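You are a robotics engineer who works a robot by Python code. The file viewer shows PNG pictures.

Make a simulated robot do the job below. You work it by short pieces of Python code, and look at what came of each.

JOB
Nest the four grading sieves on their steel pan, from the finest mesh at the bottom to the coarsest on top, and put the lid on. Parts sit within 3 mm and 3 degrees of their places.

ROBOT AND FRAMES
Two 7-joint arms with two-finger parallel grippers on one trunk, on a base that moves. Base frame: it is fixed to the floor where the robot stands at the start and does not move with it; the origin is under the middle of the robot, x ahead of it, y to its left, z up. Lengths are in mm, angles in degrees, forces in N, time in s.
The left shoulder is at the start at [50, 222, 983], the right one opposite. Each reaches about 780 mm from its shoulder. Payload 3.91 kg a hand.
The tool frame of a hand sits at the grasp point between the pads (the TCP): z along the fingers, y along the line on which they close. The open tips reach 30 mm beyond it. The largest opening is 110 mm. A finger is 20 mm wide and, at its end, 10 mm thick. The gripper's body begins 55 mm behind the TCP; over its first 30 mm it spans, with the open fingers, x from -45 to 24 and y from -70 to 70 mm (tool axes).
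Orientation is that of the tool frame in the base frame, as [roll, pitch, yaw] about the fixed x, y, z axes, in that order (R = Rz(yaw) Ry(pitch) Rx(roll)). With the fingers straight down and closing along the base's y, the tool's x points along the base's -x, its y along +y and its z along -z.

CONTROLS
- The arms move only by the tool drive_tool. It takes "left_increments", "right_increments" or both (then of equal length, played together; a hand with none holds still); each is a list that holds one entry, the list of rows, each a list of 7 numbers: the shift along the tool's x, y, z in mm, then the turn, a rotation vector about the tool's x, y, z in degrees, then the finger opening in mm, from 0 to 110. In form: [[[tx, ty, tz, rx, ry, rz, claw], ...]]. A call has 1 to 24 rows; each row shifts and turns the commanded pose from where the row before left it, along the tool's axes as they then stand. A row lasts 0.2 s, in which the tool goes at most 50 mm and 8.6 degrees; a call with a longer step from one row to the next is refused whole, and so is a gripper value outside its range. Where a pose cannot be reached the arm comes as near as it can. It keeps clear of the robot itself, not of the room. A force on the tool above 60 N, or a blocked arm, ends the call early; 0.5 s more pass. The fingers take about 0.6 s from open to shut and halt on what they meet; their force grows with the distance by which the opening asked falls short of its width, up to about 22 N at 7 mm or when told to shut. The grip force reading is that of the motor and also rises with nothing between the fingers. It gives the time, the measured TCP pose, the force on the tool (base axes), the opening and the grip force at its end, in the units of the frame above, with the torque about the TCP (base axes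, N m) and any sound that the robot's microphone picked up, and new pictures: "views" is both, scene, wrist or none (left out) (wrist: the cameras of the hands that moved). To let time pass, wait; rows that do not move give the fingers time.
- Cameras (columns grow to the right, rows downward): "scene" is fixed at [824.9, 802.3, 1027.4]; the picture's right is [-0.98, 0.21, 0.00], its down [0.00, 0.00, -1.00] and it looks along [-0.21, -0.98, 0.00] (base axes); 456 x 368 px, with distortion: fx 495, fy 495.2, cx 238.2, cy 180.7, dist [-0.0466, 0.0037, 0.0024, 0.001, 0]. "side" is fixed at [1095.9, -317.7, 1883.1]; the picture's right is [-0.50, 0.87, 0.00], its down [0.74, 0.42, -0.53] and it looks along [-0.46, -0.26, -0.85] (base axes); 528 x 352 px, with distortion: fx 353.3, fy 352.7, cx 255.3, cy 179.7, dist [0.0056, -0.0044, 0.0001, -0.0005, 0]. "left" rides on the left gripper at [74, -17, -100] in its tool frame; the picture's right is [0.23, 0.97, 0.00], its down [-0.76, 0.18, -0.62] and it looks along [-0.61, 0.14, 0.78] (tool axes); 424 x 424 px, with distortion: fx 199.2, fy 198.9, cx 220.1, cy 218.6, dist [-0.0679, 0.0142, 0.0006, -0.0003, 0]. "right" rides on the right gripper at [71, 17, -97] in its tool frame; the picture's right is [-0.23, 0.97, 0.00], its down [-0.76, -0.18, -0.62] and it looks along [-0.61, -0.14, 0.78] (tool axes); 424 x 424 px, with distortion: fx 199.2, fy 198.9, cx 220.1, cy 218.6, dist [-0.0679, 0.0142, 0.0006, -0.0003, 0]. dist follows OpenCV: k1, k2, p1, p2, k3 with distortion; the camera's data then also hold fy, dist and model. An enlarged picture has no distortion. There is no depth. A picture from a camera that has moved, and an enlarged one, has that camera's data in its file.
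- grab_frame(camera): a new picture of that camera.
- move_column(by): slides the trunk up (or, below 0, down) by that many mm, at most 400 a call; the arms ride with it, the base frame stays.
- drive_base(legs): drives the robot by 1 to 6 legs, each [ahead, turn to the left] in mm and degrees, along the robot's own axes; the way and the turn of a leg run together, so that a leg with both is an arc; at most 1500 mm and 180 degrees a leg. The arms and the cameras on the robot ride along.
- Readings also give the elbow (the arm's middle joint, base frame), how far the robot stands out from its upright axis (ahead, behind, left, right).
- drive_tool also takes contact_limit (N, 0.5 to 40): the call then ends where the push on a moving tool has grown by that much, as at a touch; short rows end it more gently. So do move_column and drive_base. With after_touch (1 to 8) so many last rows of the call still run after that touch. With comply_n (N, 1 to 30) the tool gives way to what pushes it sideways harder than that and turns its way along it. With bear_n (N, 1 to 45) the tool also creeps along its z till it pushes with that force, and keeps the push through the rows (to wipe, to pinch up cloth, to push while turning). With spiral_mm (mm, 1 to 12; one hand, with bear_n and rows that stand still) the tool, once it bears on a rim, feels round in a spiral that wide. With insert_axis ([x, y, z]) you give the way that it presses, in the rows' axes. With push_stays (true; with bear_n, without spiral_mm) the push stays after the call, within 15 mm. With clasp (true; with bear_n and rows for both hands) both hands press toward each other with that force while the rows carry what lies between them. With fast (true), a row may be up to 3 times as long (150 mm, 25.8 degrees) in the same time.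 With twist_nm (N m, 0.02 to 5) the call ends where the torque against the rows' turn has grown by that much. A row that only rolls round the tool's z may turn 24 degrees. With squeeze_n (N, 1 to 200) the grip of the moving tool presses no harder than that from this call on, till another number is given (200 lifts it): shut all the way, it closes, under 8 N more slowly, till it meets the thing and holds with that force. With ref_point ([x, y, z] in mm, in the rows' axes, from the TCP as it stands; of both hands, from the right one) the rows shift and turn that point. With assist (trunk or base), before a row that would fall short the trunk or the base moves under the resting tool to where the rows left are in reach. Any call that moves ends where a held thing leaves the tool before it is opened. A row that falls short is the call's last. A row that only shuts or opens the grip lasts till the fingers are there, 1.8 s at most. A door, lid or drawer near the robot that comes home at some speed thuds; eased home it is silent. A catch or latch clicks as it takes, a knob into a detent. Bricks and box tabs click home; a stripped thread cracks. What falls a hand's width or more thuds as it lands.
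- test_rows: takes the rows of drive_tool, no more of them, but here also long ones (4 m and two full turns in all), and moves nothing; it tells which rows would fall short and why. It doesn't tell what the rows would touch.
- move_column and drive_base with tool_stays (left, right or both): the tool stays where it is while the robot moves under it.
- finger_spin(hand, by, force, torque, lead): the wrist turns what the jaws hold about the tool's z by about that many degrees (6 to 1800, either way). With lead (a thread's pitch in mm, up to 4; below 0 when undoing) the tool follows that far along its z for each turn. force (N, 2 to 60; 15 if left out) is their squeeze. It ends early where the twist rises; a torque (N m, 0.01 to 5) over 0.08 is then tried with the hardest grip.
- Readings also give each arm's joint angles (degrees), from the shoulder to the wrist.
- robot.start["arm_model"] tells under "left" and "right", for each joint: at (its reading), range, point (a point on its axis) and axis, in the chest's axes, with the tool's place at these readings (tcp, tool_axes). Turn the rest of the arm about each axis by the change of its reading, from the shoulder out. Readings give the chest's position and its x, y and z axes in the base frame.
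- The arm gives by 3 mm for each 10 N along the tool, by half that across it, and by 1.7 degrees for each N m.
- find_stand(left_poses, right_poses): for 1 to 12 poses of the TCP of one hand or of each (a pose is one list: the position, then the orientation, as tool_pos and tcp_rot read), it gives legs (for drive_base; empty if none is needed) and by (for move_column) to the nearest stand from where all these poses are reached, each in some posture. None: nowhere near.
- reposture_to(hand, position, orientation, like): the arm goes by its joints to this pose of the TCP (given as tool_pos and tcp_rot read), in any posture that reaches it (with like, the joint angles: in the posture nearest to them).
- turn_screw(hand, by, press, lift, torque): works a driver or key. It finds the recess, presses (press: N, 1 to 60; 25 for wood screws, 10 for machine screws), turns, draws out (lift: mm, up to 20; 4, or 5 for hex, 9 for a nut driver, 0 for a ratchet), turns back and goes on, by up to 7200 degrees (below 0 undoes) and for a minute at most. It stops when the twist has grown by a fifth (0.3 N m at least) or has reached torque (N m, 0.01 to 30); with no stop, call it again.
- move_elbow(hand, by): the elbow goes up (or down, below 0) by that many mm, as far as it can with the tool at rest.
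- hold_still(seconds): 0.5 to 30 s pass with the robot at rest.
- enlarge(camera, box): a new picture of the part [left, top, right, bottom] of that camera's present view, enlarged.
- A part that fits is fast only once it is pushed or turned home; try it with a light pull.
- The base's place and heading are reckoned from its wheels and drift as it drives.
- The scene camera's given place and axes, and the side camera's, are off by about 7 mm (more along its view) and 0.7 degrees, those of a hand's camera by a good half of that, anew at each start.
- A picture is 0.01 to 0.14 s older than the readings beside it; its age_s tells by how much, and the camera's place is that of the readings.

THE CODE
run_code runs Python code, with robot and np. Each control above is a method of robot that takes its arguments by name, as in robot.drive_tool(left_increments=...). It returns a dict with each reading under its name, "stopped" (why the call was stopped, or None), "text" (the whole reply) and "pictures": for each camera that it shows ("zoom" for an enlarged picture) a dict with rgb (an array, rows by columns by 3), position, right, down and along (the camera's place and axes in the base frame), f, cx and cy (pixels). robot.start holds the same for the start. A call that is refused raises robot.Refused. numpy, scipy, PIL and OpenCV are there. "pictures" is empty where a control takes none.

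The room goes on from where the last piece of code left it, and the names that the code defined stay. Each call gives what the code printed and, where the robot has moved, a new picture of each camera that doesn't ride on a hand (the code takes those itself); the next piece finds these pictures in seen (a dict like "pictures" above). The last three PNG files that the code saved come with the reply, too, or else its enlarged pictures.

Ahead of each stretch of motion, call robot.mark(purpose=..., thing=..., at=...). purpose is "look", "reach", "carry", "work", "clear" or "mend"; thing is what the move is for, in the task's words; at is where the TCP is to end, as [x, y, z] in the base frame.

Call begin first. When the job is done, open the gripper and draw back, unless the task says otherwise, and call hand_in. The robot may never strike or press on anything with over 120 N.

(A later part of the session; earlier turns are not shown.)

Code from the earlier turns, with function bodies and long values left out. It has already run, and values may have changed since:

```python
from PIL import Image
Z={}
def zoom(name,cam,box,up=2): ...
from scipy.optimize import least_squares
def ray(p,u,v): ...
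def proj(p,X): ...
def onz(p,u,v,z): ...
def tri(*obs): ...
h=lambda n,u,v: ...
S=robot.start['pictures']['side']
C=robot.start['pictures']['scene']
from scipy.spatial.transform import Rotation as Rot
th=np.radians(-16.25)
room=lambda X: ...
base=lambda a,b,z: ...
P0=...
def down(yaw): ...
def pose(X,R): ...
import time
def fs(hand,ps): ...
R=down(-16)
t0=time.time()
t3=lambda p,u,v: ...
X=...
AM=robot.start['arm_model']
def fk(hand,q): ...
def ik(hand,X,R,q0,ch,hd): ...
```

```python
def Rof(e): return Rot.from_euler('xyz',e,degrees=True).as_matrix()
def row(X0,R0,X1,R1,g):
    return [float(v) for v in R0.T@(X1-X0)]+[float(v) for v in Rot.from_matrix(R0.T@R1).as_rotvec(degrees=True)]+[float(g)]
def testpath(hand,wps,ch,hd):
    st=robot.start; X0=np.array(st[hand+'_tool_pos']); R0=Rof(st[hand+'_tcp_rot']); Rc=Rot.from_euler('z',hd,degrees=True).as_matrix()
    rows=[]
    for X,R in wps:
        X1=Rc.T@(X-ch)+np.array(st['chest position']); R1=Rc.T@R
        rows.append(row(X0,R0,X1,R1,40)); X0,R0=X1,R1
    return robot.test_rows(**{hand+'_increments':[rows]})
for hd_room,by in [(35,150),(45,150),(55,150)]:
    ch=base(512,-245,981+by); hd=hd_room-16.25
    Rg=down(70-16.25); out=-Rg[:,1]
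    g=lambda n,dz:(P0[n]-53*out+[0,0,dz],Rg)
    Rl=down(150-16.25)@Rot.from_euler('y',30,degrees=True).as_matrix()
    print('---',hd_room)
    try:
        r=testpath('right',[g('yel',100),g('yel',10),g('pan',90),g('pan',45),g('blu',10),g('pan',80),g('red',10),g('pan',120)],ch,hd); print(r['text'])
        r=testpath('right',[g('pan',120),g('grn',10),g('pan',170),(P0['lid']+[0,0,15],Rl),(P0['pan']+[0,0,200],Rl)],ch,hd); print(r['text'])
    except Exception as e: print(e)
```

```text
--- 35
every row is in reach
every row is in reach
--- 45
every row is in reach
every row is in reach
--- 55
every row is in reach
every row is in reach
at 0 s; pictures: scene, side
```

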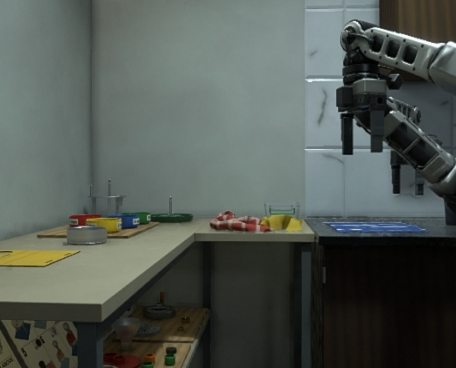

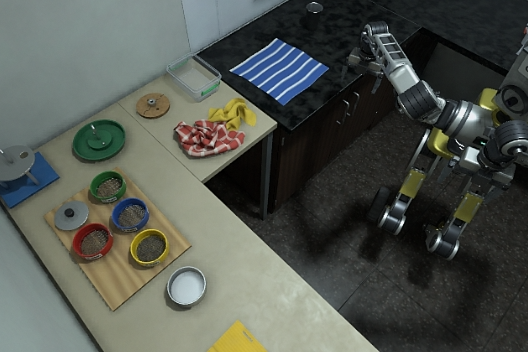

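```python
tgt=base(510,-240,0)[:2]-np.array([-1.5,-0.9]); s1=150
def f(v):
    t,L=v; Rr=s1/t
    return np.array([Rr*np.sin(t)+L*np.cos(t),Rr*(1-np.cos(t))+L*np.sin(t)])-tgt
t,L=least_squares(f,[-0.8,400]).x; hd=47-16.25
legs=[[s1,float(np.degrees(t))],[float(L),0],[0,float(hd-np.degrees(t))]]; print(legs)
end=base(510,-240,0)+Rot.from_euler('z',hd,degrees=True).apply([57,-478,1151])
robot.mark(purpose='reach',thing='2 mm sieve',at=[float(v) for v in end])
r=robot.move_column(by=150); print(r['text'])
r=robot.drive_base(legs=legs); print(r['text']); last=r
```

```text
[[150, -47.222605524478325], [427.564431601113, 0], [0, 77.97260552447833]]
time: 2.4
left_tool_pos: [396.6, -75.0, 1244.1]
left_tcp_rot: [180.0, 0.1, -179.8]
left_wrist_force: [0.9, 0.2, 0.6]
left_ft_torque: [0.0, 0.0, -0.01]
left_grip_width: 110.0
left_gripper_force: 0.0
left_joint angles: [125.7, -9.1, -78.7, 49.5, 115.8, -115.3, 68.2]
left_elbow: [282.8, 155.0, 1303.6]
right_tool_pos: [55.8, -477.7, 1149.2]
right_tcp_rot: [-180.0, 0.1, -180.0]
right_wrist_force: [-0.3, 0.6, -0.3]
right_ft_torque: [-0.02, -0.01, -0.02]
right_grip_width: 109.9
right_gripper_force: 0.0
right_joint angles: [130.5, 8.0, 56.5, 119.3, 43.1, 89.2, 40.6]
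right_elbow: [264.6, -277.3, 1329.8]
trunk travel left (down, up): [-375.0, 107.0]
robot x, y, heading: [-1.5, -0.9, -0.0]
stands out: [441.0, 293.0, 293.0, 548.0]
chest position: [0.8, -0.1, 1130.5]
chest axes: [[1.0, 0.0, 0.0], [0.0, 1.0, 0.0], [0.0, 0.0, 1.0]]
time: 10.5
left_tool_pos: [802.5, -239.8, 1246.3]
left_tcp_rot: [180.0, 0.0, -150.0]
left_wrist_force: [0.0, 1.2, 0.3]
left_ft_torque: [-0.01, -0.03, -0.02]
left_grip_width: 110.0
left_gripper_force: 0.0
left_joint angles: [125.7, -9.1, -78.6, 49.4, 115.7, -115.3, 68.2]
left_elbow: [588.8, -92.6, 1305.1]
right_tool_pos: [706.4, -761.4, 1149.4]
right_tcp_rot: [-180.0, 0.0, -150.1]
right_wrist_force: [-0.6, 0.6, 0.5]
right_ft_torque: [-0.01, -0.04, -0.03]
right_grip_width: 109.9
right_gripper_force: 0.1
right_joint angles: [130.5, 8.1, 56.4, 119.2, 43.1, 89.3, 40.7]
right_elbow: [791.2, -483.9, 1330.4]
trunk travel left (down, up): [-373.0, 109.0]
robot x, y, heading: [420.4, -370.7, 29.8]
stands out: [441.0, 293.0, 293.0, 549.0]
chest position: [421.2, -372.9, 1131.0]
chest axes: [[0.8667, 0.4989, 0.0001], [-0.4989, 0.8667, 0.0001], [0.0, -0.0002, 1.0]]
at 10 s; pictures: scene, side
```

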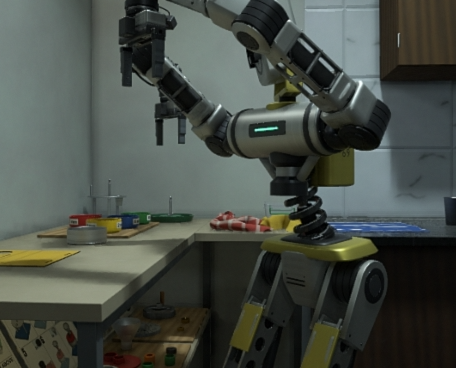

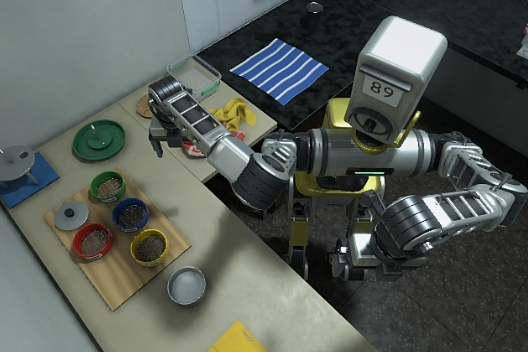

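```python
from PIL import ImageDraw
W={}
def grab(name,cam='right',up=2):
    p=robot.grab_frame(camera=cam)['pictures'][cam]; W[name]=p
    im=Image.fromarray(p['rgb']); im.resize((im.width*up,im.height*up),Image.LANCZOS).save(name+'.png'); return p
p=grab('r0'); pl=grab('l0','left')
for n,X in P0.items(): print(n,proj(p,X).round(),proj(pl,X).round())
```

```text
pan [[247. 239.]] [[-6. 16.]]
yel [[186. 216.]] [[-468. -424.]]
blu [[131. 180.]] [[-8759. -9026.]]
grn [[ 56. 141.]] [[-1149773. -1236047.]]
red [[112. 223.]] [[-3817. -2865.]]
lid [[ 51. 196.]] [[-67396. -54938.]]
at 10 s; pictures: r0.png, l0.png
```

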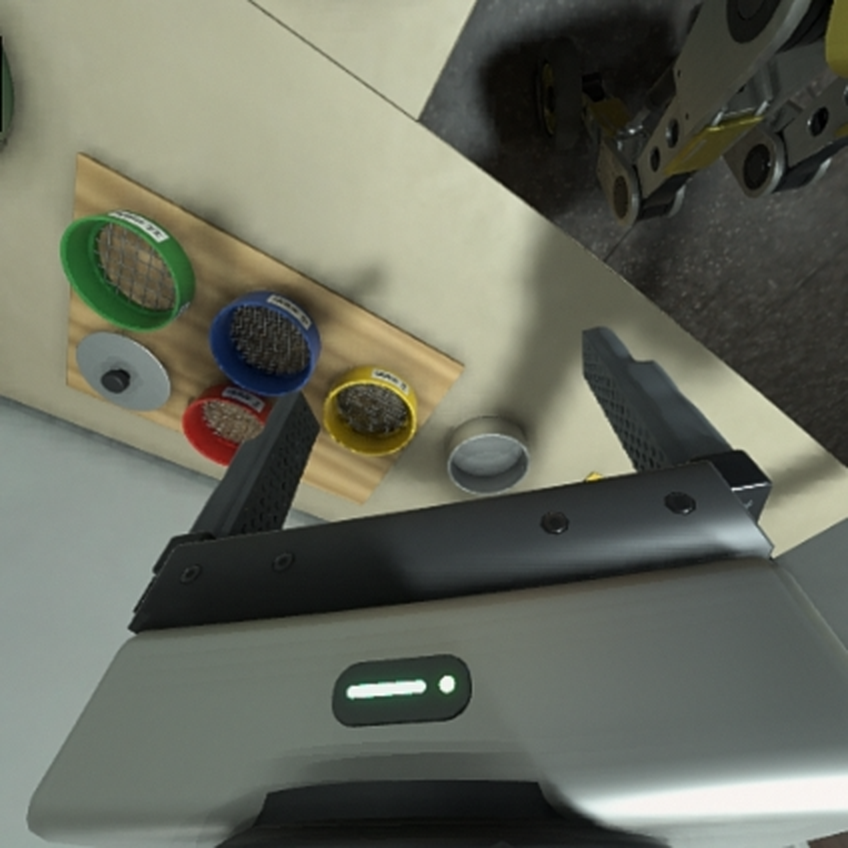

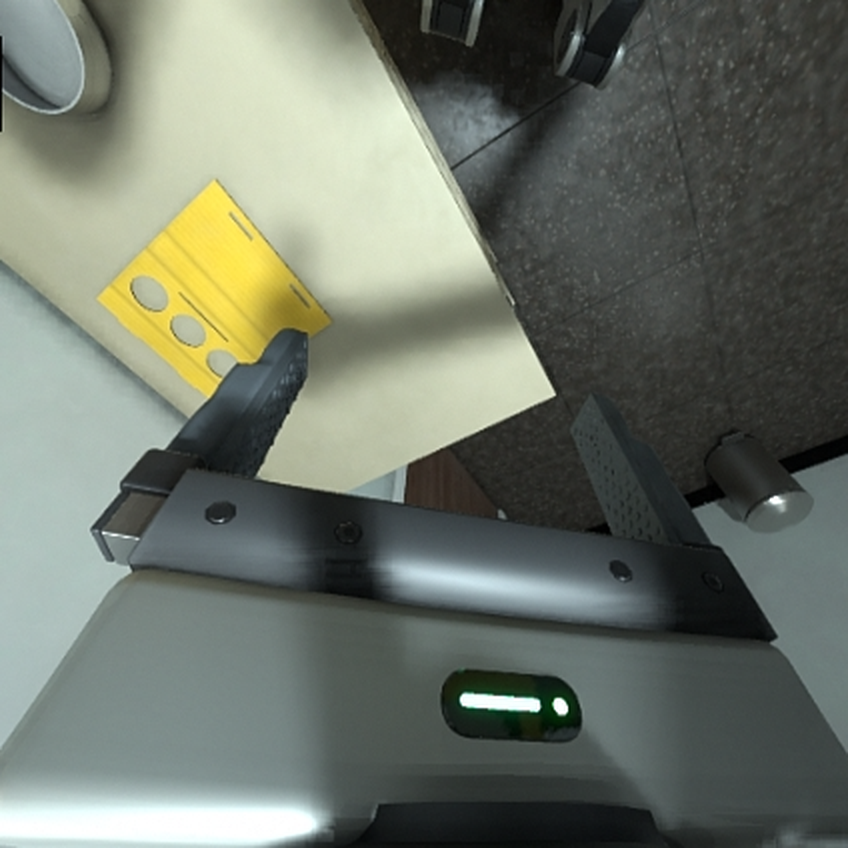

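```python
zoom('a_yp','right',[150,150,280,280])
zoom('a_gl','right',[20,95,140,215])
zoom('a_br','right',[80,135,185,240])
```

```text
a_yp (424, 424, 3) 638.7 228.6 223.9
a_gl (424, 424, 3) 626.3 678.4 427.9
a_br (424, 424, 3) 760.7 558.2 336.9
at 10 s; pictures: a_yp.png, a_gl.png, a_br.png
```

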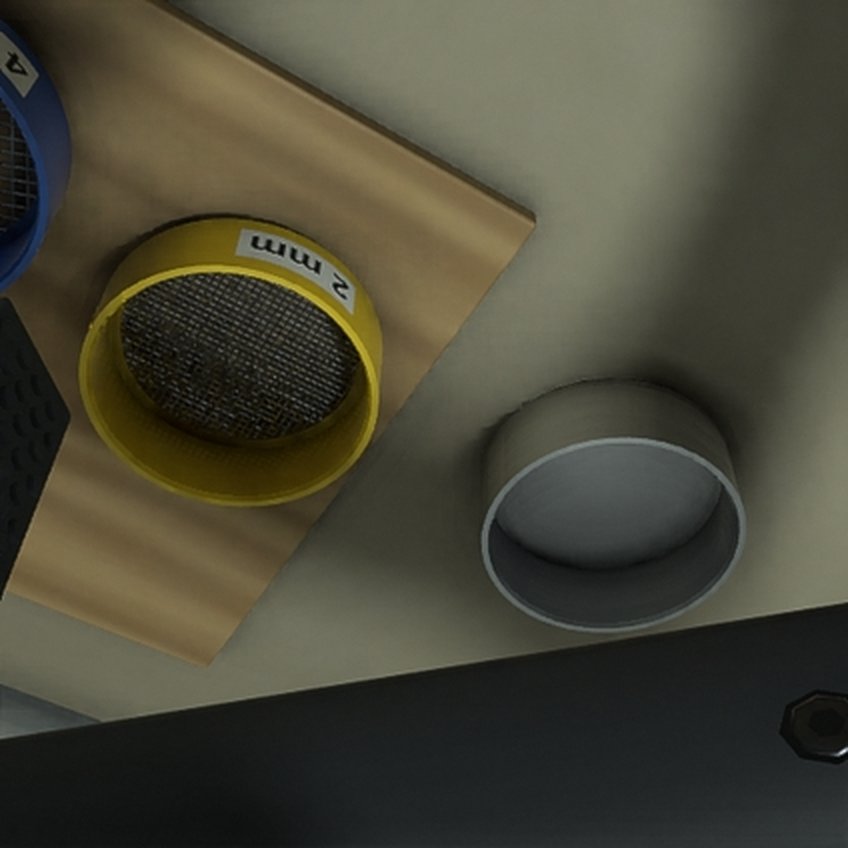

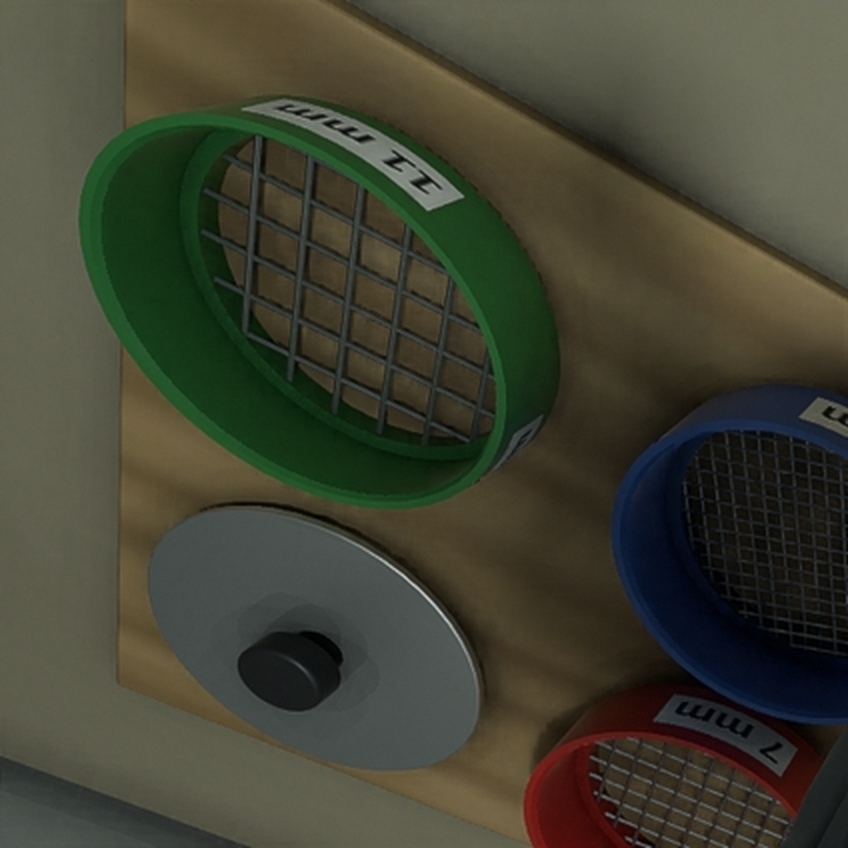

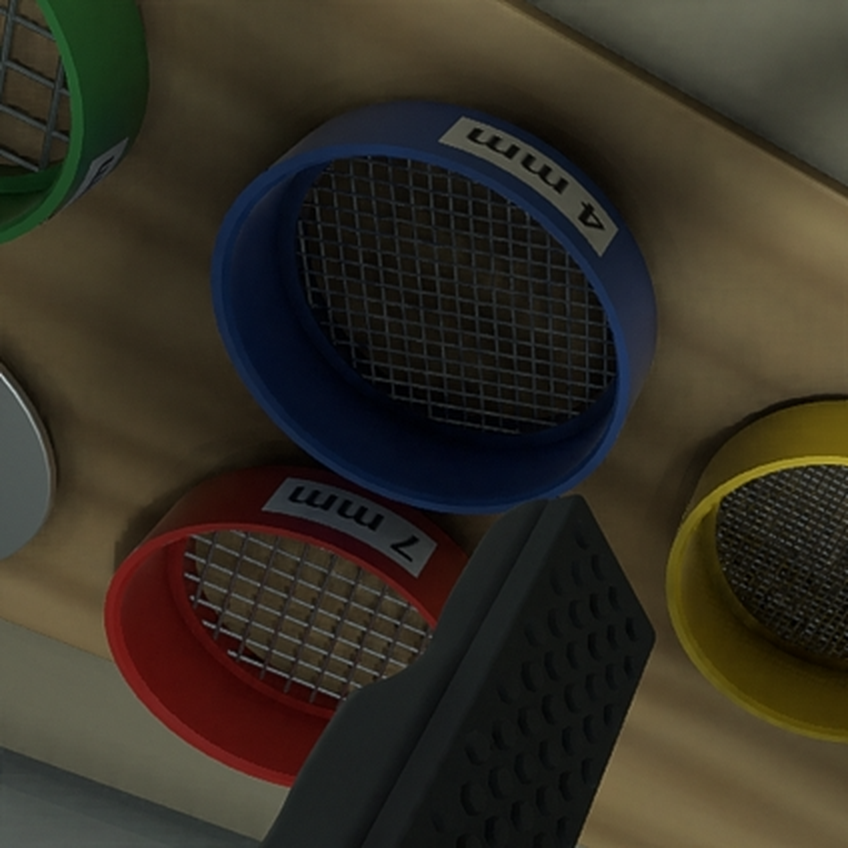

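```python
from scipy.ndimage import map_coordinates,gaussian_filter
def circ(c,r,ang,R=None):
    P=np.stack([r*np.cos(ang),r*np.sin(ang),0*ang],1)
    if R is not None: P=P@R.T
    return np.array(c)+P
def cres(p,uv,c,r,n=np.array([0,0,1.])):
    # radial miss (mm) in the circle's plane, weighted to pixels
    out=[]
    for u,v in uv:
        o,d=ray(p,u,v); X=o+d*((c-o)@n)/(d@n); e=X-c; Y=c+e/np.linalg.norm(e)*r
        T=np.cross(n,e); T/=np.linalg.norm(T)
        a,b=proj(p,np.array([Y,Y+T*0.1])); t=(b-a)/np.linalg.norm(b-a); w=np.array([u,v])-a
        out.append(t[0]*w[1]-t[1]*w[0])
    return np.array(out)
def fitc(p,uv,c0,r=None,z=None):
    if r is not None and z is None:
        s=least_squares(lambda v:cres(p,uv,v,r),c0,loss='soft_l1',f_scale=0.5); return s.x,r,np.std(s.fun)
    if r is None:
        s=least_squares(lambda v:cres(p,uv,np.array([v[0],v[1],z]),v[2]),[c0[0],c0[1],55],loss='soft_l1',f_scale=0.5); return np.array([s.x[0],s.x[1],z]),s.x[2],np.std(s.fun)
    s=least_squares(lambda v:cres(p,uv,np.array([v[0],v[1],z]),r),c0[:2],loss='soft_l1',f_scale=0.5); return np.array([s.x[0],s.x[1],z]),r,np.std(s.fun)
H=lambda L:[((u-.5)/2,(v-.5)/2) for u,v in L]
pts=dict(
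 yel=('a_yp',[(80,373),(100,311),(150,275),(208,264),(290,280),(355,330),(380,400),(360,458),(310,493),(250,506),(170,490),(105,440)]),
 pan=('a_yp',[(481,540),(500,488),(560,448),(625,437),(700,455),(746,525),(720,588),(660,624),(605,632),(540,617),(500,585)]),
 grn=('a_gl',[(79,220),(100,148),(185,112),(310,140),(420,222),(490,330),(508,405),(480,477),(395,508),(280,478),(170,400),(105,310)]),
 blu=('a_br',[(211,285),(240,195),(300,152),(365,143),(480,178),(580,265),(628,375),(600,462),(540,503),(475,513),(370,488),(270,415)]),
 lid=('a_gl',[(148,580),(170,525),(240,505),(340,530),(430,595),(481,695),(460,750),(390,770),(290,745),(195,680)]))
for n,(im,L) in pts.items():
    for r_ in (54,55,56):
        c,r,e=fitc(Z[im],H(L),P0[n],r=r_); print(n,r_,c.round(1),round(e,2))
```

```text
yel 54 [ 924.  -783.   873.4] 0.26
yel 55 [ 929.3 -783.   866.5] 0.26
yel 56 [ 934.5 -783.   859.5] 0.26
pan 54 [ 960.5 -619.4  862.3] 0.65
pan 55 [ 966.4 -616.4  855.2] 0.65
pan 56 [ 972.4 -613.4  848. ] 0.65
grn 54 [  826.7 -1041.7   873.9] 0.46
grn 55 [  830.2 -1046.5   866.9] 0.46
grn 56 [  833.6 -1051.3   860. ] 0.46
blu 54 [ 871.3 -908.7  870.9] 1.12
blu 55 [ 875.6 -911.   863.9] 1.12
blu 56 [ 879.9 -913.3  856.9] 1.12
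lid 54 [  962.5 -1079.1   845.2] 0.45
lid 55 [  968.5 -1084.6   837.7] 0.45
lid 56 [  974.5 -1090.1   830.3] 0.45
at 10 s; pictures: none, as the robot has not moved
```

```python
spts=dict(
 pan=('sd1',[(350,425),(375,330),(450,250),(563,215),(660,245),(720,320),(735,385),(710,478),(630,565),(520,600),(425,570),(368,500)]),
 yel=('sd4',[(383,485),(410,400),(490,325),(595,293),(690,322),(745,395),(750,450),(715,540),(630,615),(535,638),(450,610),(398,550)]),
 blu=('sd3',[(395,505),(425,425),(510,355),(605,331),(700,362),(748,435),(735,510),(650,605),(535,641),(450,610)]),
 grn=('sd3',[(175,235),(205,155),(290,82),(380,58),(465,85),(512,160),(495,225),(410,305),(305,339),(220,312)]),
 red=('sd2',[(354,495),(385,405),(480,318),(590,283),(680,315),(727,400),(705,485),(610,580),(495,621),(405,590)]))
for n,(im,L) in spts.items():
    for r_ in (52,55):
        c,r,e=fitc(Z[im],H(L),P0[n],r=r_); print(n,r_,c.round(1),round(e,2))
X=np.array(last['right_tool_pos']);R=Rof(last['right_tcp_rot'])
p=W['r0']; print(R.T@(p['position']-X))
for t in [(10,55,30),(-10,55,30),(10,-55,30),(-10,-55,30),(10,65,30),(10,-65,30)]:
    print(t,(proj(p,X+R@np.array(t))*2+.5).round(), (proj(Z['a_br'],X+R@np.array(t))*2+.5).round())
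for nm in ('side','scene'):
    print(nm,[ (proj(seen[nm],X+R@np.array(t))).round(1) for t in [(0,60,30),(0,-60,30)]])
zoom('f1','scene',[135,90,211,150]); zoom('f2','side',[135,110,225,170])
for nm in('f1','f2'): print(nm,[ (proj(Z[nm],X+R@np.array(t))*2+.5).round(1) for t in [(0,60,30),(0,-60,30)]])
```

```text
pan 52 [ 957.2 -617.4  900.4] 0.55
pan 55 [ 949.2 -634.7  843.7] 0.55
yel 52 [ 920.6 -775.4  909.9] 0.64
yel 55 [ 910.5 -801.8  853.8] 0.64
blu 52 [ 866.8 -894.9  910.9] 1.01
blu 55 [ 853.6 -928.2  854.8] 1.01
grn 52 [  822.7 -1030.4   902.7] 1.25
grn 55 [  806.9 -1071.6   846.1] 1.25
red 52 [ 988.8 -936.1  906.4] 1.61
red 55 [ 982.6 -971.7  850.1] 1.61
[ 69.10948638  14.82325511 -98.9       ]
(10, 55, 30) [[598. 312.]] [[1727.  184.]]
(-10, 55, 30) [[597. 364.]] [[1724.  388.]]
(10, -55, 30) [[294. 376.]] [[551. 438.]]
(-10, -55, 30) [[316. 419.]] [[637. 602.]]
(10, 65, 30) [[628. 306.]] [[1848.  158.]]
(10, -65, 30) [[270. 382.]] [[456. 458.]]
side [array([[206.7, 153.2]]), array([[161.7, 153.2]])]
scene [array([[179.8, 150.6]]), array([[158.1, 152.3]])]
f1 (373, 456, 3) 2952.2 618.4 549.6
f2 (354, 528, 3) 2074.3 705.7 410.5
f1 [array([[539.7, 739.6]]), array([[280.3, 759.6]])]
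f2 [array([[841.6, 510.2]]), array([[314.2, 509.7]])]
at 10 s; pictures: f1.png, f2.png
```

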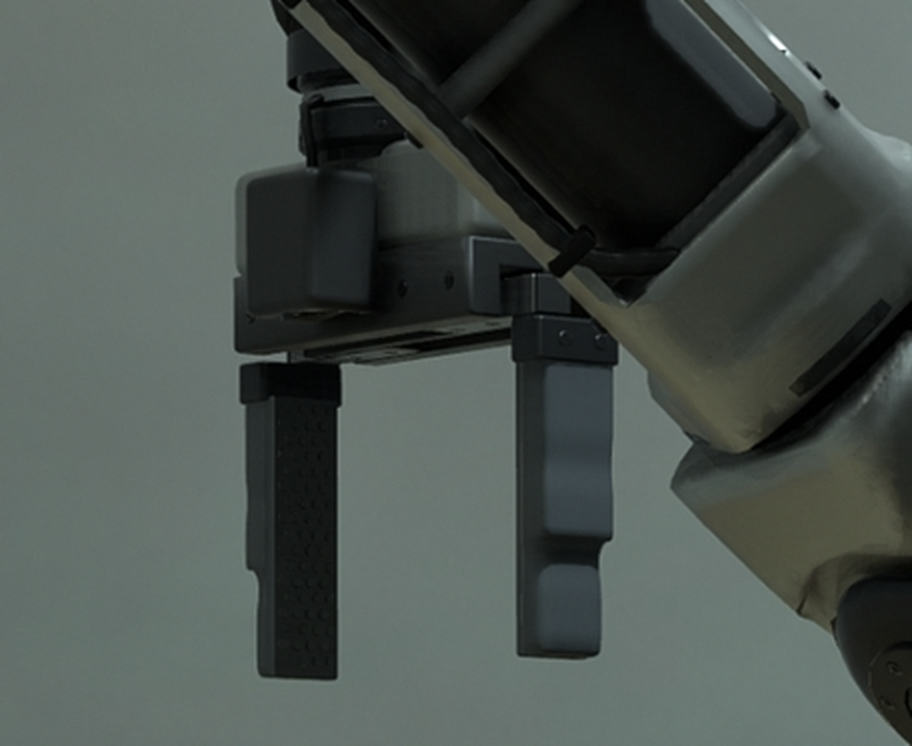

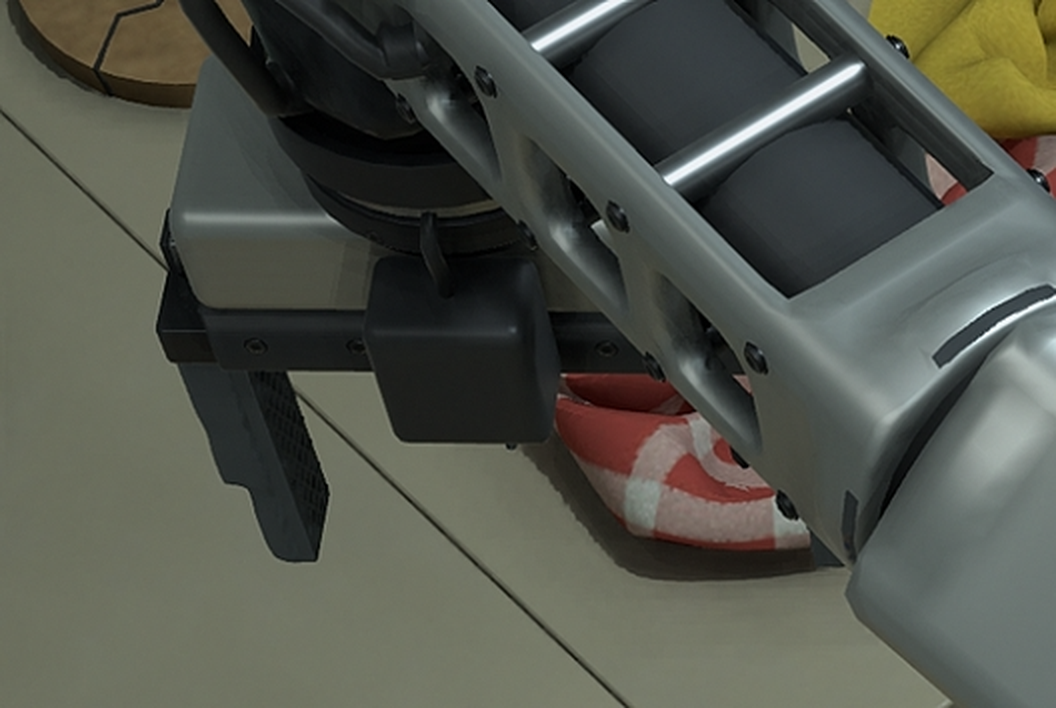

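```python
r=robot.grab_frame(camera='right'); print(r.keys()); print(r['text'])
p=r['pictures']['right']; print({a:b for a,b in p.items() if a!='rgb'})
print(Z['a_br']['position'],W['r0']['position'])
ps=robot.start['pictures']['right']; Xs=np.array(robot.start['right_tool_pos']); Rs=Rof(robot.start['right_tcp_rot'])
print(Rs.T@(ps['position']-Xs),Rs.T@ps['right'],Rs.T@ps['down'],Rs.T@ps['along'])
zoom('t1','right',[120,180,191,251]); zoom('t2','right',[275,150,346,221])
```

```text
dict_keys(['stopped', 'text', 'taken', 'pictures'])
taken
{'position': array([ 639.1, -783. , 1248.3]), 'right': array([-2.895e-01,  9.572e-01, -6.000e-04]), 'down': array([0.7491, 0.2271, 0.6223]), 'along': array([ 0.5958,  0.1797, -0.7828]), 'f': 199.2, 'cx': 220.1, 'cy': 218.6, 'fy': 198.9, 'dist': array([-0.0679,  0.0142,  0.0006, -0.0003,  0.    ]), 'model': 'radial', 'age_s': 0.028}
[ 639.1 -783.  1248.3] [ 639.1 -783.  1248.3]
[ 70.42954842  15.3        -97.72307153] [-0.22589739  0.9742      0.00169427] [-0.76348583 -0.1759     -0.62146841] [-0.60503353 -0.1416      0.78345718]
t1 (424, 424, 3) 1159.1 593.7 230.6
t2 (424, 424, 3) 1122.8 -311.2 405.8
at 10 s; pictures: t1.png, t2.png
```

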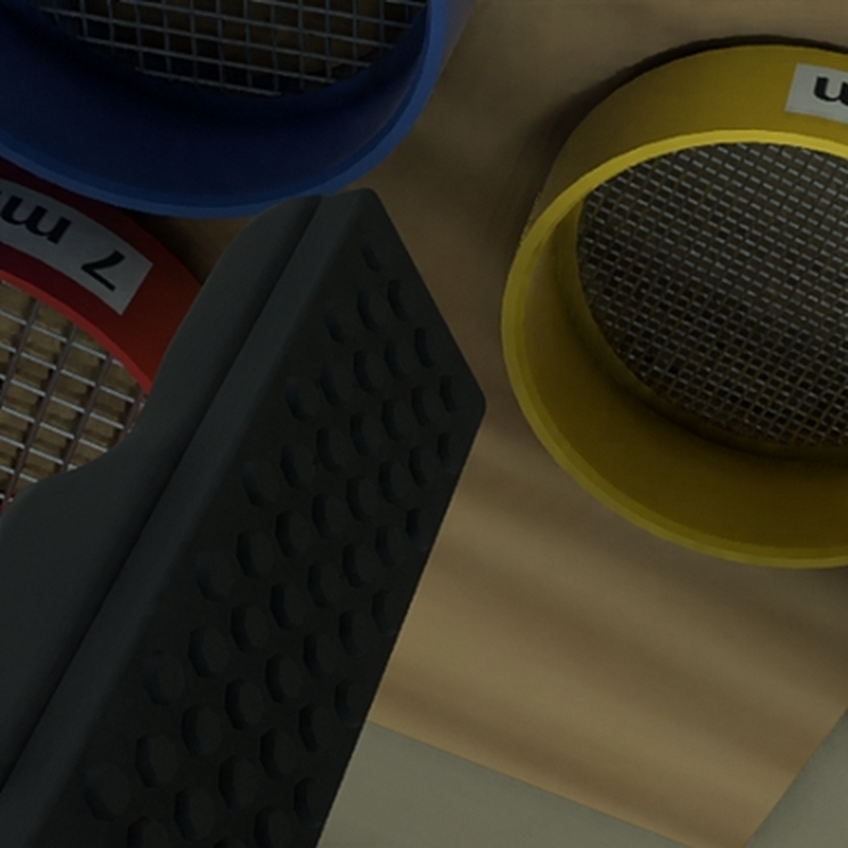

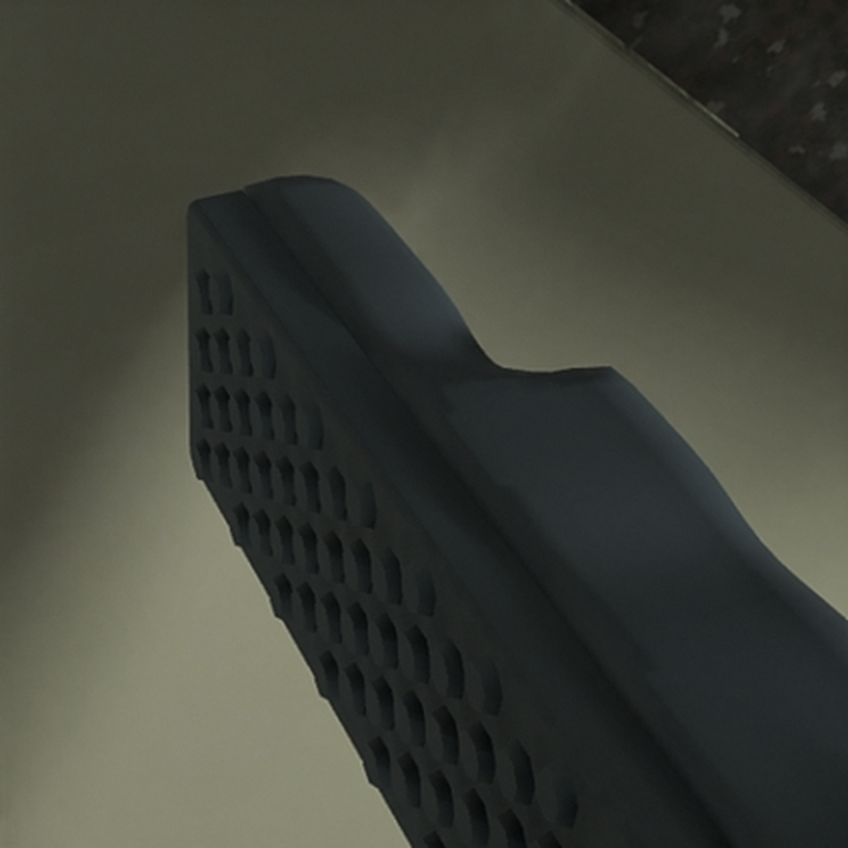

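```python
al=Rs.T@ps['along']; rt=Rs.T@ps['right']; print(al,rt)
# nominal camera in tool frame (right has no z part)
rt0=np.array([-0.2259,0.9742,0.]); al0=np.array([-0.6064,-0.1406,0.7826]); al0-=rt0*(al0@rt0); al0/=np.linalg.norm(al0); rt0/=np.linalg.norm(rt0); dn0=np.cross(al0,rt0)
CAM0=dict(position=np.array([71,17,-97.]),right=rt0,down=dn0,along=al0); print(CAM0)
def intool(p,cam=None):
    q=dict(p); q.update(cam or CAM0); return q
obs=[('t1',(372,187),(10,-55.5,30)),('t1',(487,404),(-10,-55.5,30)),('t2',(188,201),(10,55.5,30)),('t2',(190,462),(-10,55.5,30))]
for n,uv,t in obs:
    print(t,onz(intool(Z[n]),*H([uv])[0],30).round(1))
# pad edge lines
for n,uv,y in [('t1',(20,848),-55.5),('t1',(318,848),-55.5),('t2',(412,848),55.5),('t2',(640,848),55.5)]:
    o,d=ray(intool(Z[n]),*H([uv])[0]); print((o+d*(y-o[1])/d[1]).round(1))
```

```text
[-0.60503353 -0.1416      0.78345718] [-0.22589739  0.9742      0.00169427]
{'position': array([ 71.,  17., -97.]), 'right': array([-0.22588911,  0.97415302,  0.        ]), 'down': array([-0.76239042, -0.17678505, -0.62250132]), 'along': array([-0.60641154, -0.14061627,  0.78261875])}
(10, -55.5, 30) [  6.3 -51.6  30. ]
(-10, -55.5, 30) [-11.6 -51.5  30. ]
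(10, 55.5, 30) [ 6.9 51.5 30. ]
(-10, 55.5, 30) [-11.2  51.5  30. ]
[  3.  -55.5 -22.5]
[-16.8 -55.5  -5.1]
[-20.2  55.5   0.5]
[ -0.1  55.5 -23.4]
at 10 s; pictures: none, as the robot has not moved
```

```python
R0c=np.stack([rt0,dn0,al0],1)
def camtool(k):
    Rc=Rot.from_rotvec(k[3:6],degrees=True).as_matrix()@R0c
    return dict(position=CAM0['position']+k[:3],right=Rc[:,0],down=Rc[:,1],along=Rc[:,2])
def toolof(p):
    Rw=np.stack([p['right'],p['down'],p['along']],1)@R0c.T
    Rw=Rot.from_matrix(Rw).as_matrix()
    return np.array(p['position'])-Rw@CAM0['position'],Rw
def cal(p,k=None):
    k=KC if k is None else k
    X,R=toolof(p); c=camtool(k); q=dict(p)
    q.update(position=X+R@c['position'],right=R@c['right'],down=R@c['down'],along=R@c['along']); return q
print(toolof(W['r0'])[0],last['right_tool_pos'])
fobs=[('t1',(372,187),(9.7,-55.2,30)),('t1',(487,404),(-9.7,-55.2,30)),('t2',(188,201),(9.7,55.2,30)),('t2',(190,462),(-9.7,55.2,30))]
flines=[('t1',(318,848),(-10,-55)),('t1',(20,848),(10,-55)),('t2',(412,848),(-10,54.5)),('t2',(640,848),(10,55))]
def fres(k):
    c=camtool(k); o=[]
    for n,uv,t in fobs: o+=list((proj(intool(Z[n],c),np.array(t))[0]-H([uv])[0])/3)
    for n,uv,(x,y) in flines:
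        a,b=proj(intool(Z[n],c),np.array([[x,y,30],[x,y,-20.]])); t=(b-a)/np.linalg.norm(b-a); w=np.array(H([uv])[0])-a; o.append((t[0]*w[1]-t[1]*w[0])/8)
    return np.array(o)
names=['yel','pan','grn','blu']
def f(v):
    k=v[:6]; o=[fres(k),k[:3]/6,k[3:]/0.4,[(v[6]-885)/4]]
    for i,n in enumerate(names):
        c=np.array([v[7+2*i],v[8+2*i],v[6]-(12 if n=='pan' else 0)])
        o.append(cres(cal(Z[pts[n][0]],k),H(pts[n][1]),c,53.25)/1.5)
    return np.concatenate(o)
s=least_squares(f,np.r_[np.zeros(6),885,np.concatenate([P0[n][:2] for n in names])]); KC=s.x[:6]; print(s.x.round(1),fres(KC).round(1))
P={}
for n,(im,L) in pts.items():
    c,r,e=fitc(cal(Z[im]),H(L),P0[n],r=53.25); P[n]=c; print(n,c.round(1),round(e,2))
for n,(im,L) in spts.items():
    c,r,e=fitc(Z[im],H(L),P0[n],r=53.25); print('side',n,c.round(1),round(e,2))
```

```text
[ 709.12338502 -762.42906025 1151.28164097] [706.4, -761.4, 1149.4]
[ 7.3000e+00  1.6000e+00 -8.8000e+00  0.0000e+00  0.0000e+00  3.0000e-01
  8.8630e+02  9.1360e+02 -7.8670e+02  9.5100e+02 -6.2470e+02  8.1660e+02
 -1.0427e+03  8.6000e+02 -9.1030e+02] [-0.3 -0.5  0.1  0.1  0.3 -0.   0.5  0.1  0.1  0.  -1.  -0.3]
yel [ 912.9 -786.7  887.4] 0.26
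pan [ 949.6 -625.6  876.3] 0.64
grn [  815.8 -1041.4   888.1] 0.47
blu [ 860.4 -910.4  885. ] 1.11
lid [  949.5 -1078.9   859.8] 0.45
side pan [ 953.9 -624.6  876.7] 0.55
side yel [ 916.4 -786.4  886.5] 0.64
side blu [ 861.3 -908.7  887.5] 1.01
side grn [  816.1 -1047.6   879.1] 1.25
side red [ 986.2 -950.9  883. ] 1.61
at 10 s; pictures: none, as the robot has not moved
```

```python
from scipy.spatial.transform import Slerp
CMD={'X':toolof(W['r0'])[0],'R':toolof(W['r0'])[1],'g':110.}
def plan(wps,g=None,step=42,rstep=7,blend=30,nmin=2,gspan=(0,1)):
    Xs=[CMD['X']]+[np.array(w[0],float) for w in wps]; Rs_=[CMD['R']]+[w[1] for w in wps]
    seg=[max(np.linalg.norm(Xs[i+1]-Xs[i]),Rot.from_matrix(Rs_[i].T@Rs_[i+1]).magnitude()*57.3*step/rstep,1e-3) for i in range(len(wps))]
    s=np.r_[0,np.cumsum(seg)]; L=s[-1]; sl=Slerp(s,Rot.from_matrix(np.array(Rs_))); Xa=np.array(Xs)
    lin=lambda u:np.stack([np.interp(u,s,Xa[:,j]) for j in range(3)],-1)
    n=max(nmin,int(np.ceil(L/step+1.2)))
    while True:
        w=np.ones(n)
        if n>=3: w[0]=.5; w[-1]=.35
        if n>=6: w[1]=.9; w[-2]=.75
        if L*w.max()/w.sum()<=step: break
        n+=1
    us=np.cumsum(w)/w.sum()*L; out=[]
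    g=CMD['g'] if g is None else g
    for i,u in enumerate(us):
        u=min(u,L); b=min(blend,u,L-u); uu=np.clip(u+np.linspace(-b,b,21),0,L)
        fr=np.clip(((i+1)/n-gspan[0])/(gspan[1]-gspan[0]),0,1)
        out.append((lin(uu).mean(0),sl(uu).mean().as_matrix(),CMD['g']+(g-CMD['g'])*fr))
    return out
def torows(path):
    X,R=CMD['X'],CMD['R']; rows=[]
    for X1,R1,g in path: rows.append(row(X,R,X1,R1,g)); X,R=X1,R1
    return rows
def show(r):
    print('t',r['time'],'stop',r['stopped'],'pos',r['right_tool_pos'],'rot',r['right_tcp_rot'],'F',r['right_wrist_force'],'T',r['right_ft_torque'],'w',r['right_grip_width'],'gf',r['right_gripper_force'],'q',np.round(r['right_joint angles']))
    keys=[k for k in r if k not in robot.start]
    for k in keys: print('  ',k,r[k])
def run(path,**kw):
    global last
    rows=torows(path); assert len(rows)<=24,len(rows)
    r=robot.drive_tool(right_increments=[rows],**kw); last=r
    CMD.update(X=path[-1][0],R=path[-1][1],g=path[-1][2])
    show(r); print('  meas-cmd',(np.array(r['right_tool_pos'])-CMD['X']).round(1),Rot.from_matrix(Rof(r['right_tcp_rot'])@CMD['R'].T).as_rotvec(degrees=True).round(2))
    return r
def mark(p,t,X): robot.mark(purpose=p,thing=t,at=[float(v) for v in X])
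RG=down(45); OUT=-RG[:,1]; UP=np.array([0,0,1.]); RW=51.1
print(OUT)
hov=P['yel']-RW*OUT; hov[2]=886+10+55
path=plan([(hov+[-25,0,60],RG),(hov,RG)],g=36)
print(len(path),robot.test_rows(right_increments=[torows(path)])['text'])
mark('reach','2 mm sieve',hov)
r=run(path); print(r['text'])
p=grab('r1'); print(toolof(p)[0])
```

```text
[ 7.07106781e-01 -7.07106781e-01 -1.22464680e-16]
8 every row is in reach
t 12.6 stop None pos [875.2, -747.7, 949.7] rot [179.7, 0.0, -135.0] F [0.5, 0.4, -0.2] T [0.01, 0.01, -0.01] w 35.3 gf 0.1 q [110.  12.  99. 111.  75.  72.  46.]
   right joints allow a turn about the tool's z of [120.0, -280.0]
  meas-cmd [-1.6  2.9 -1.3] [ 0.21  0.21 -0.  ]
time: 12.6
left_tool_pos: [802.5, -239.6, 1246.3]
left_tcp_rot: [180.0, 0.0, -150.0]
left_wrist_force: [0.5, 0.0, 0.0]
left_ft_torque: [0.0, -0.02, 0.01]
left_grip_width: 110.0
left_gripper_force: 0.0
left_joint angles: [125.7, -9.2, -78.5, 49.4, 115.7, -115.4, 68.1]
left_elbow: [588.8, -92.6, 1305.1]
right_tool_pos: [875.2, -747.7, 949.7]
right_tcp_rot: [179.7, 0.0, -135.0]
right_wrist_force: [0.5, 0.4, -0.2]
right_ft_torque: [0.01, 0.01, -0.01]
right_grip_width: 35.3
right_gripper_force: 0.1
right_joint angles: [109.9, 11.7, 98.7, 110.7, 75.2, 71.8, 46.4]
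right_elbow: [852.1, -473.8, 1226.5]
right joints allow a turn about the tool's z of: [120.0, -280.0]
trunk travel left (down, up): [-373.0, 109.0]
robot x, y, heading: [420.4, -370.7, 29.8]
stands out: [441.0, 293.0, 293.0, 613.0]
chest position: [421.2, -372.9, 1130.7]
chest axes: [[0.8665, 0.4991, 0.0], [-0.4991, 0.8665, 0.0], [0.0, -0.0001, 1.0]]
[ 877.1144007  -749.90624528  951.82027236]
at 13 s; pictures: scene, side, r1.png
```

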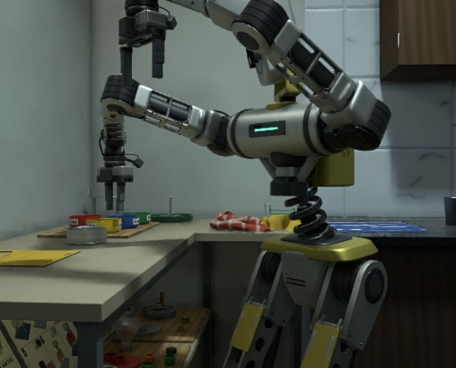

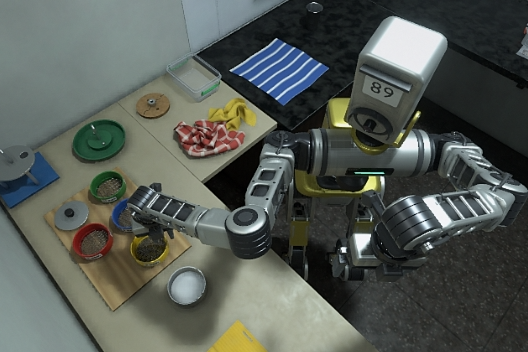

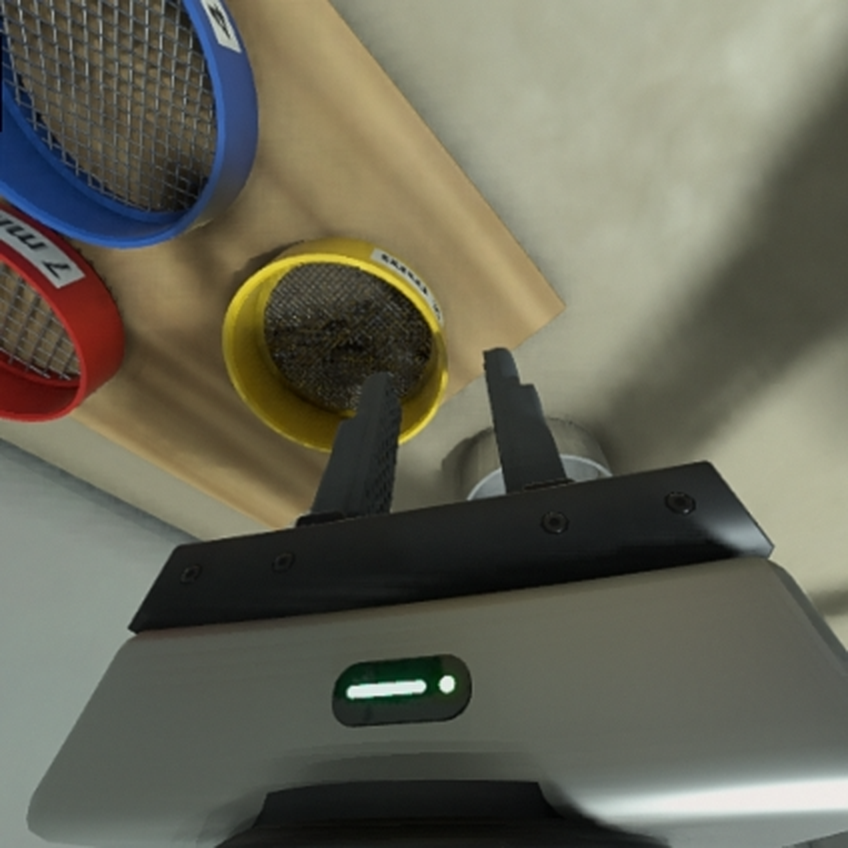

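```python
def overlay(name,circles,cams=None,up=2,pts3=None):
    p=Z[name] if name in Z else W[name]; q=cams or cal(p)
    im=Image.fromarray(p['rgb']); im=im.resize((im.width*up,im.height*up),Image.LANCZOS); d=ImageDraw.Draw(im)
    for cc in circles:
        uv=(proj(q,circ(cc[0],cc[1],np.linspace(0,2*np.pi,60,endpoint=False),cc[2] if len(cc)>2 else None))+.5)*up-.5
        for u,v in uv: d.ellipse([u-1,v-1,u+1,v+1],fill=(255,0,255))
    if pts3 is not None:
        for u,v in (proj(q,np.array(pts3))+.5)*up-.5: d.ellipse([u-2,v-2,u+2,v+2],fill=(0,255,255))
    im.save(name+'.png')
zoom('b_y','right',[105,105,275,275])
X,R=toolof(Z['b_y'])
overlay('b_y',[(P['yel'],53.25)],pts3=[X+R@np.array([sx*9.7,sy*17.8,30]) for sx in(1,-1) for sy in (1,-1)])
zoom('b_b','right',[0,0,140,140]); overlay('b_b',[(P['blu'],53.25)])
```

```text
b_y (424, 424, 3) 477.9 288.2 285.0
b_b (424, 424, 3) 534.7 642.1 639.9
at 13 s; pictures: b_y.png, b_b.png
```

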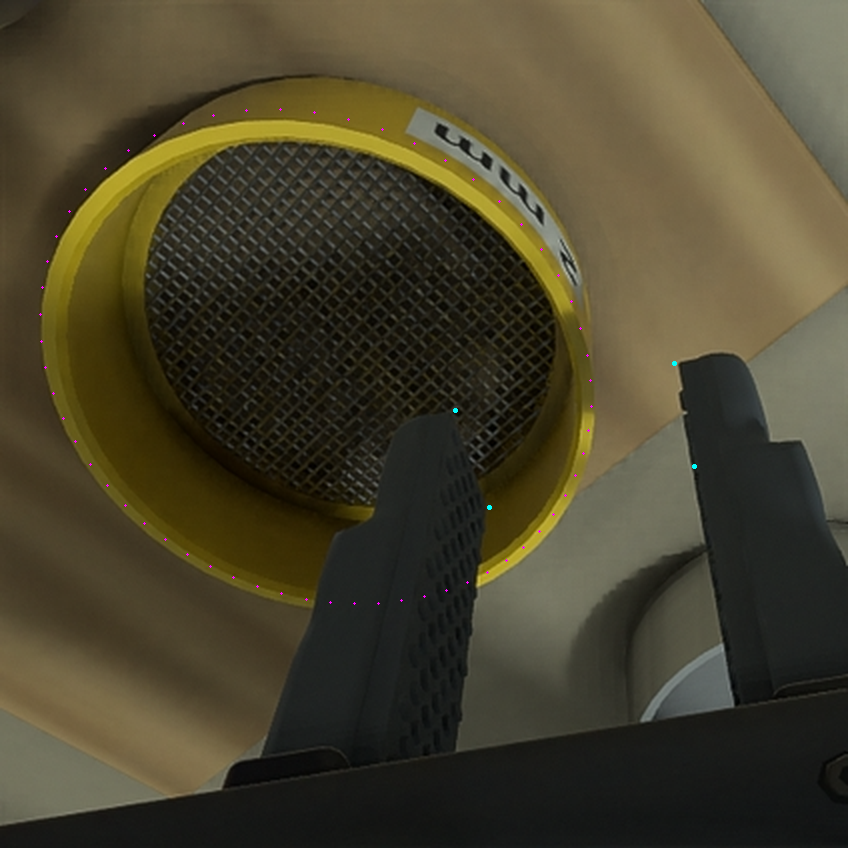

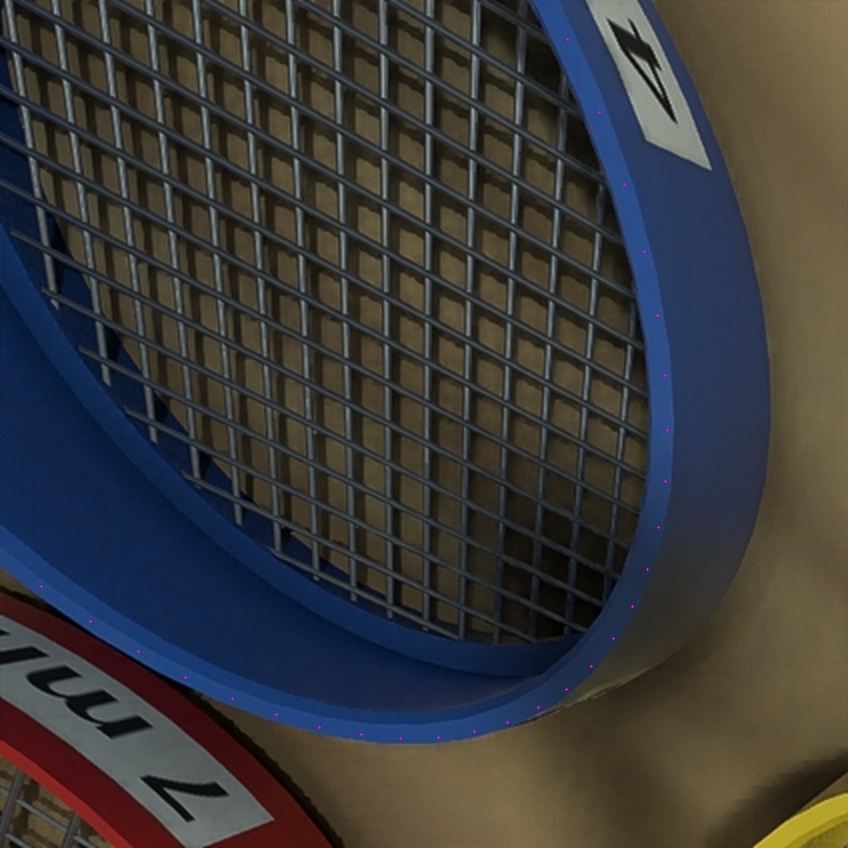

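```python
def edges(p,q,c,r,win,Rn=None,N=120,thr=2.0,sig=0.7,mask=None):
    img=p['rgb'].astype(float); img=np.stack([gaussian_filter(img[...,i],sig) for i in range(3)],-1)
    ang=np.linspace(0,2*np.pi,N,endpoint=False); uv=proj(q,circ(c,r,ang,Rn)); uv2=proj(q,circ(c,r,ang+1e-3,Rn)); out=[]
    dark=img.max(-1)
    for a,b in zip(uv,uv2):
        t=(b-a)/np.linalg.norm(b-a); n=np.array([t[1],-t[0]])
        if not(win+3<a[0]<img.shape[1]-win-3 and win+3<a[1]<img.shape[0]-win-3): continue
        if mask is not None and mask(a): continue
        s=np.arange(-win-1,win+1.01,0.25); prof=0
        for dt in(-1.5,0,1.5):
            Pp=a+np.outer(s,n)+dt*t
            prof=prof+np.stack([map_coordinates(img[...,i],[Pp[:,1],Pp[:,0]],order=3,prefilter=False) for i in range(3)],1)/3
        gm=np.linalg.norm(np.gradient(prof,0.25,axis=0),axis=1)
        pk=[i for i in range(2,len(s)-2) if gm[i]>=gm[i-1] and gm[i]>gm[i+1] and gm[i]>thr and gm[i]>0.3*gm.max()]
        if not pk: continue
        i=min(pk,key=lambda i:abs(s[i])); d=0.5*(gm[i-1]-gm[i+1])/(gm[i-1]-2*gm[i]+gm[i+1])
        out.append(a+(s[i]+0.25*d)*n)
    return np.array(out)
def refine(name,c,r=53.25,wins=(3,2,1.5),z=None,q=None,mask=None):
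    p=Z[name] if name in Z else W[name]; q=q or cal(p)
    for w in wins:
        E=edges(p,q,c,r,w,mask=mask); c,_,e=fitc(q,E,c,r=r,z=z)
    return c,e,E
def T(name,c):
    X,R=toolof(Z[name] if name in Z else W[name]); return R.T@(c-X)
L=[(42,330),(62,228),(140,152),(270,120),(400,143),(510,215),(580,320),(595,415),(570,500),(500,573),(290,600),(180,555),(80,455)]
c,_,e=fitc(cal(Z['b_y']),H(L),P['yel'],r=53.25); print(c,e)
c,e,E=refine('b_y',c); print(c.round(1),e,len(E),T('b_y',c).round(1)); EY=E; cy=c
overlay('b_y',[(c,53.25),(c-[0,0,1.5],50),(c-[0,0,29],50)])
c2,e,E2=refine('a_yp',P['yel']); print(c2.round(1),e)
c3,e,E3=refine('a_yp',P['pan']); print(c3.round(1),e)
```

```text
[ 913.16751513 -785.80137505  888.89950718] 0.691867247333614
[ 913.6 -785.7  889.1] 0.1639981393613592 108 [ -0.5 -51.4  62.5]
[ 914.1 -787.2  886.4] 0.1183983198153003
[ 950.4 -625.6  875.8] 0.09271998486186318
at 13 s; pictures: b_y.png
```

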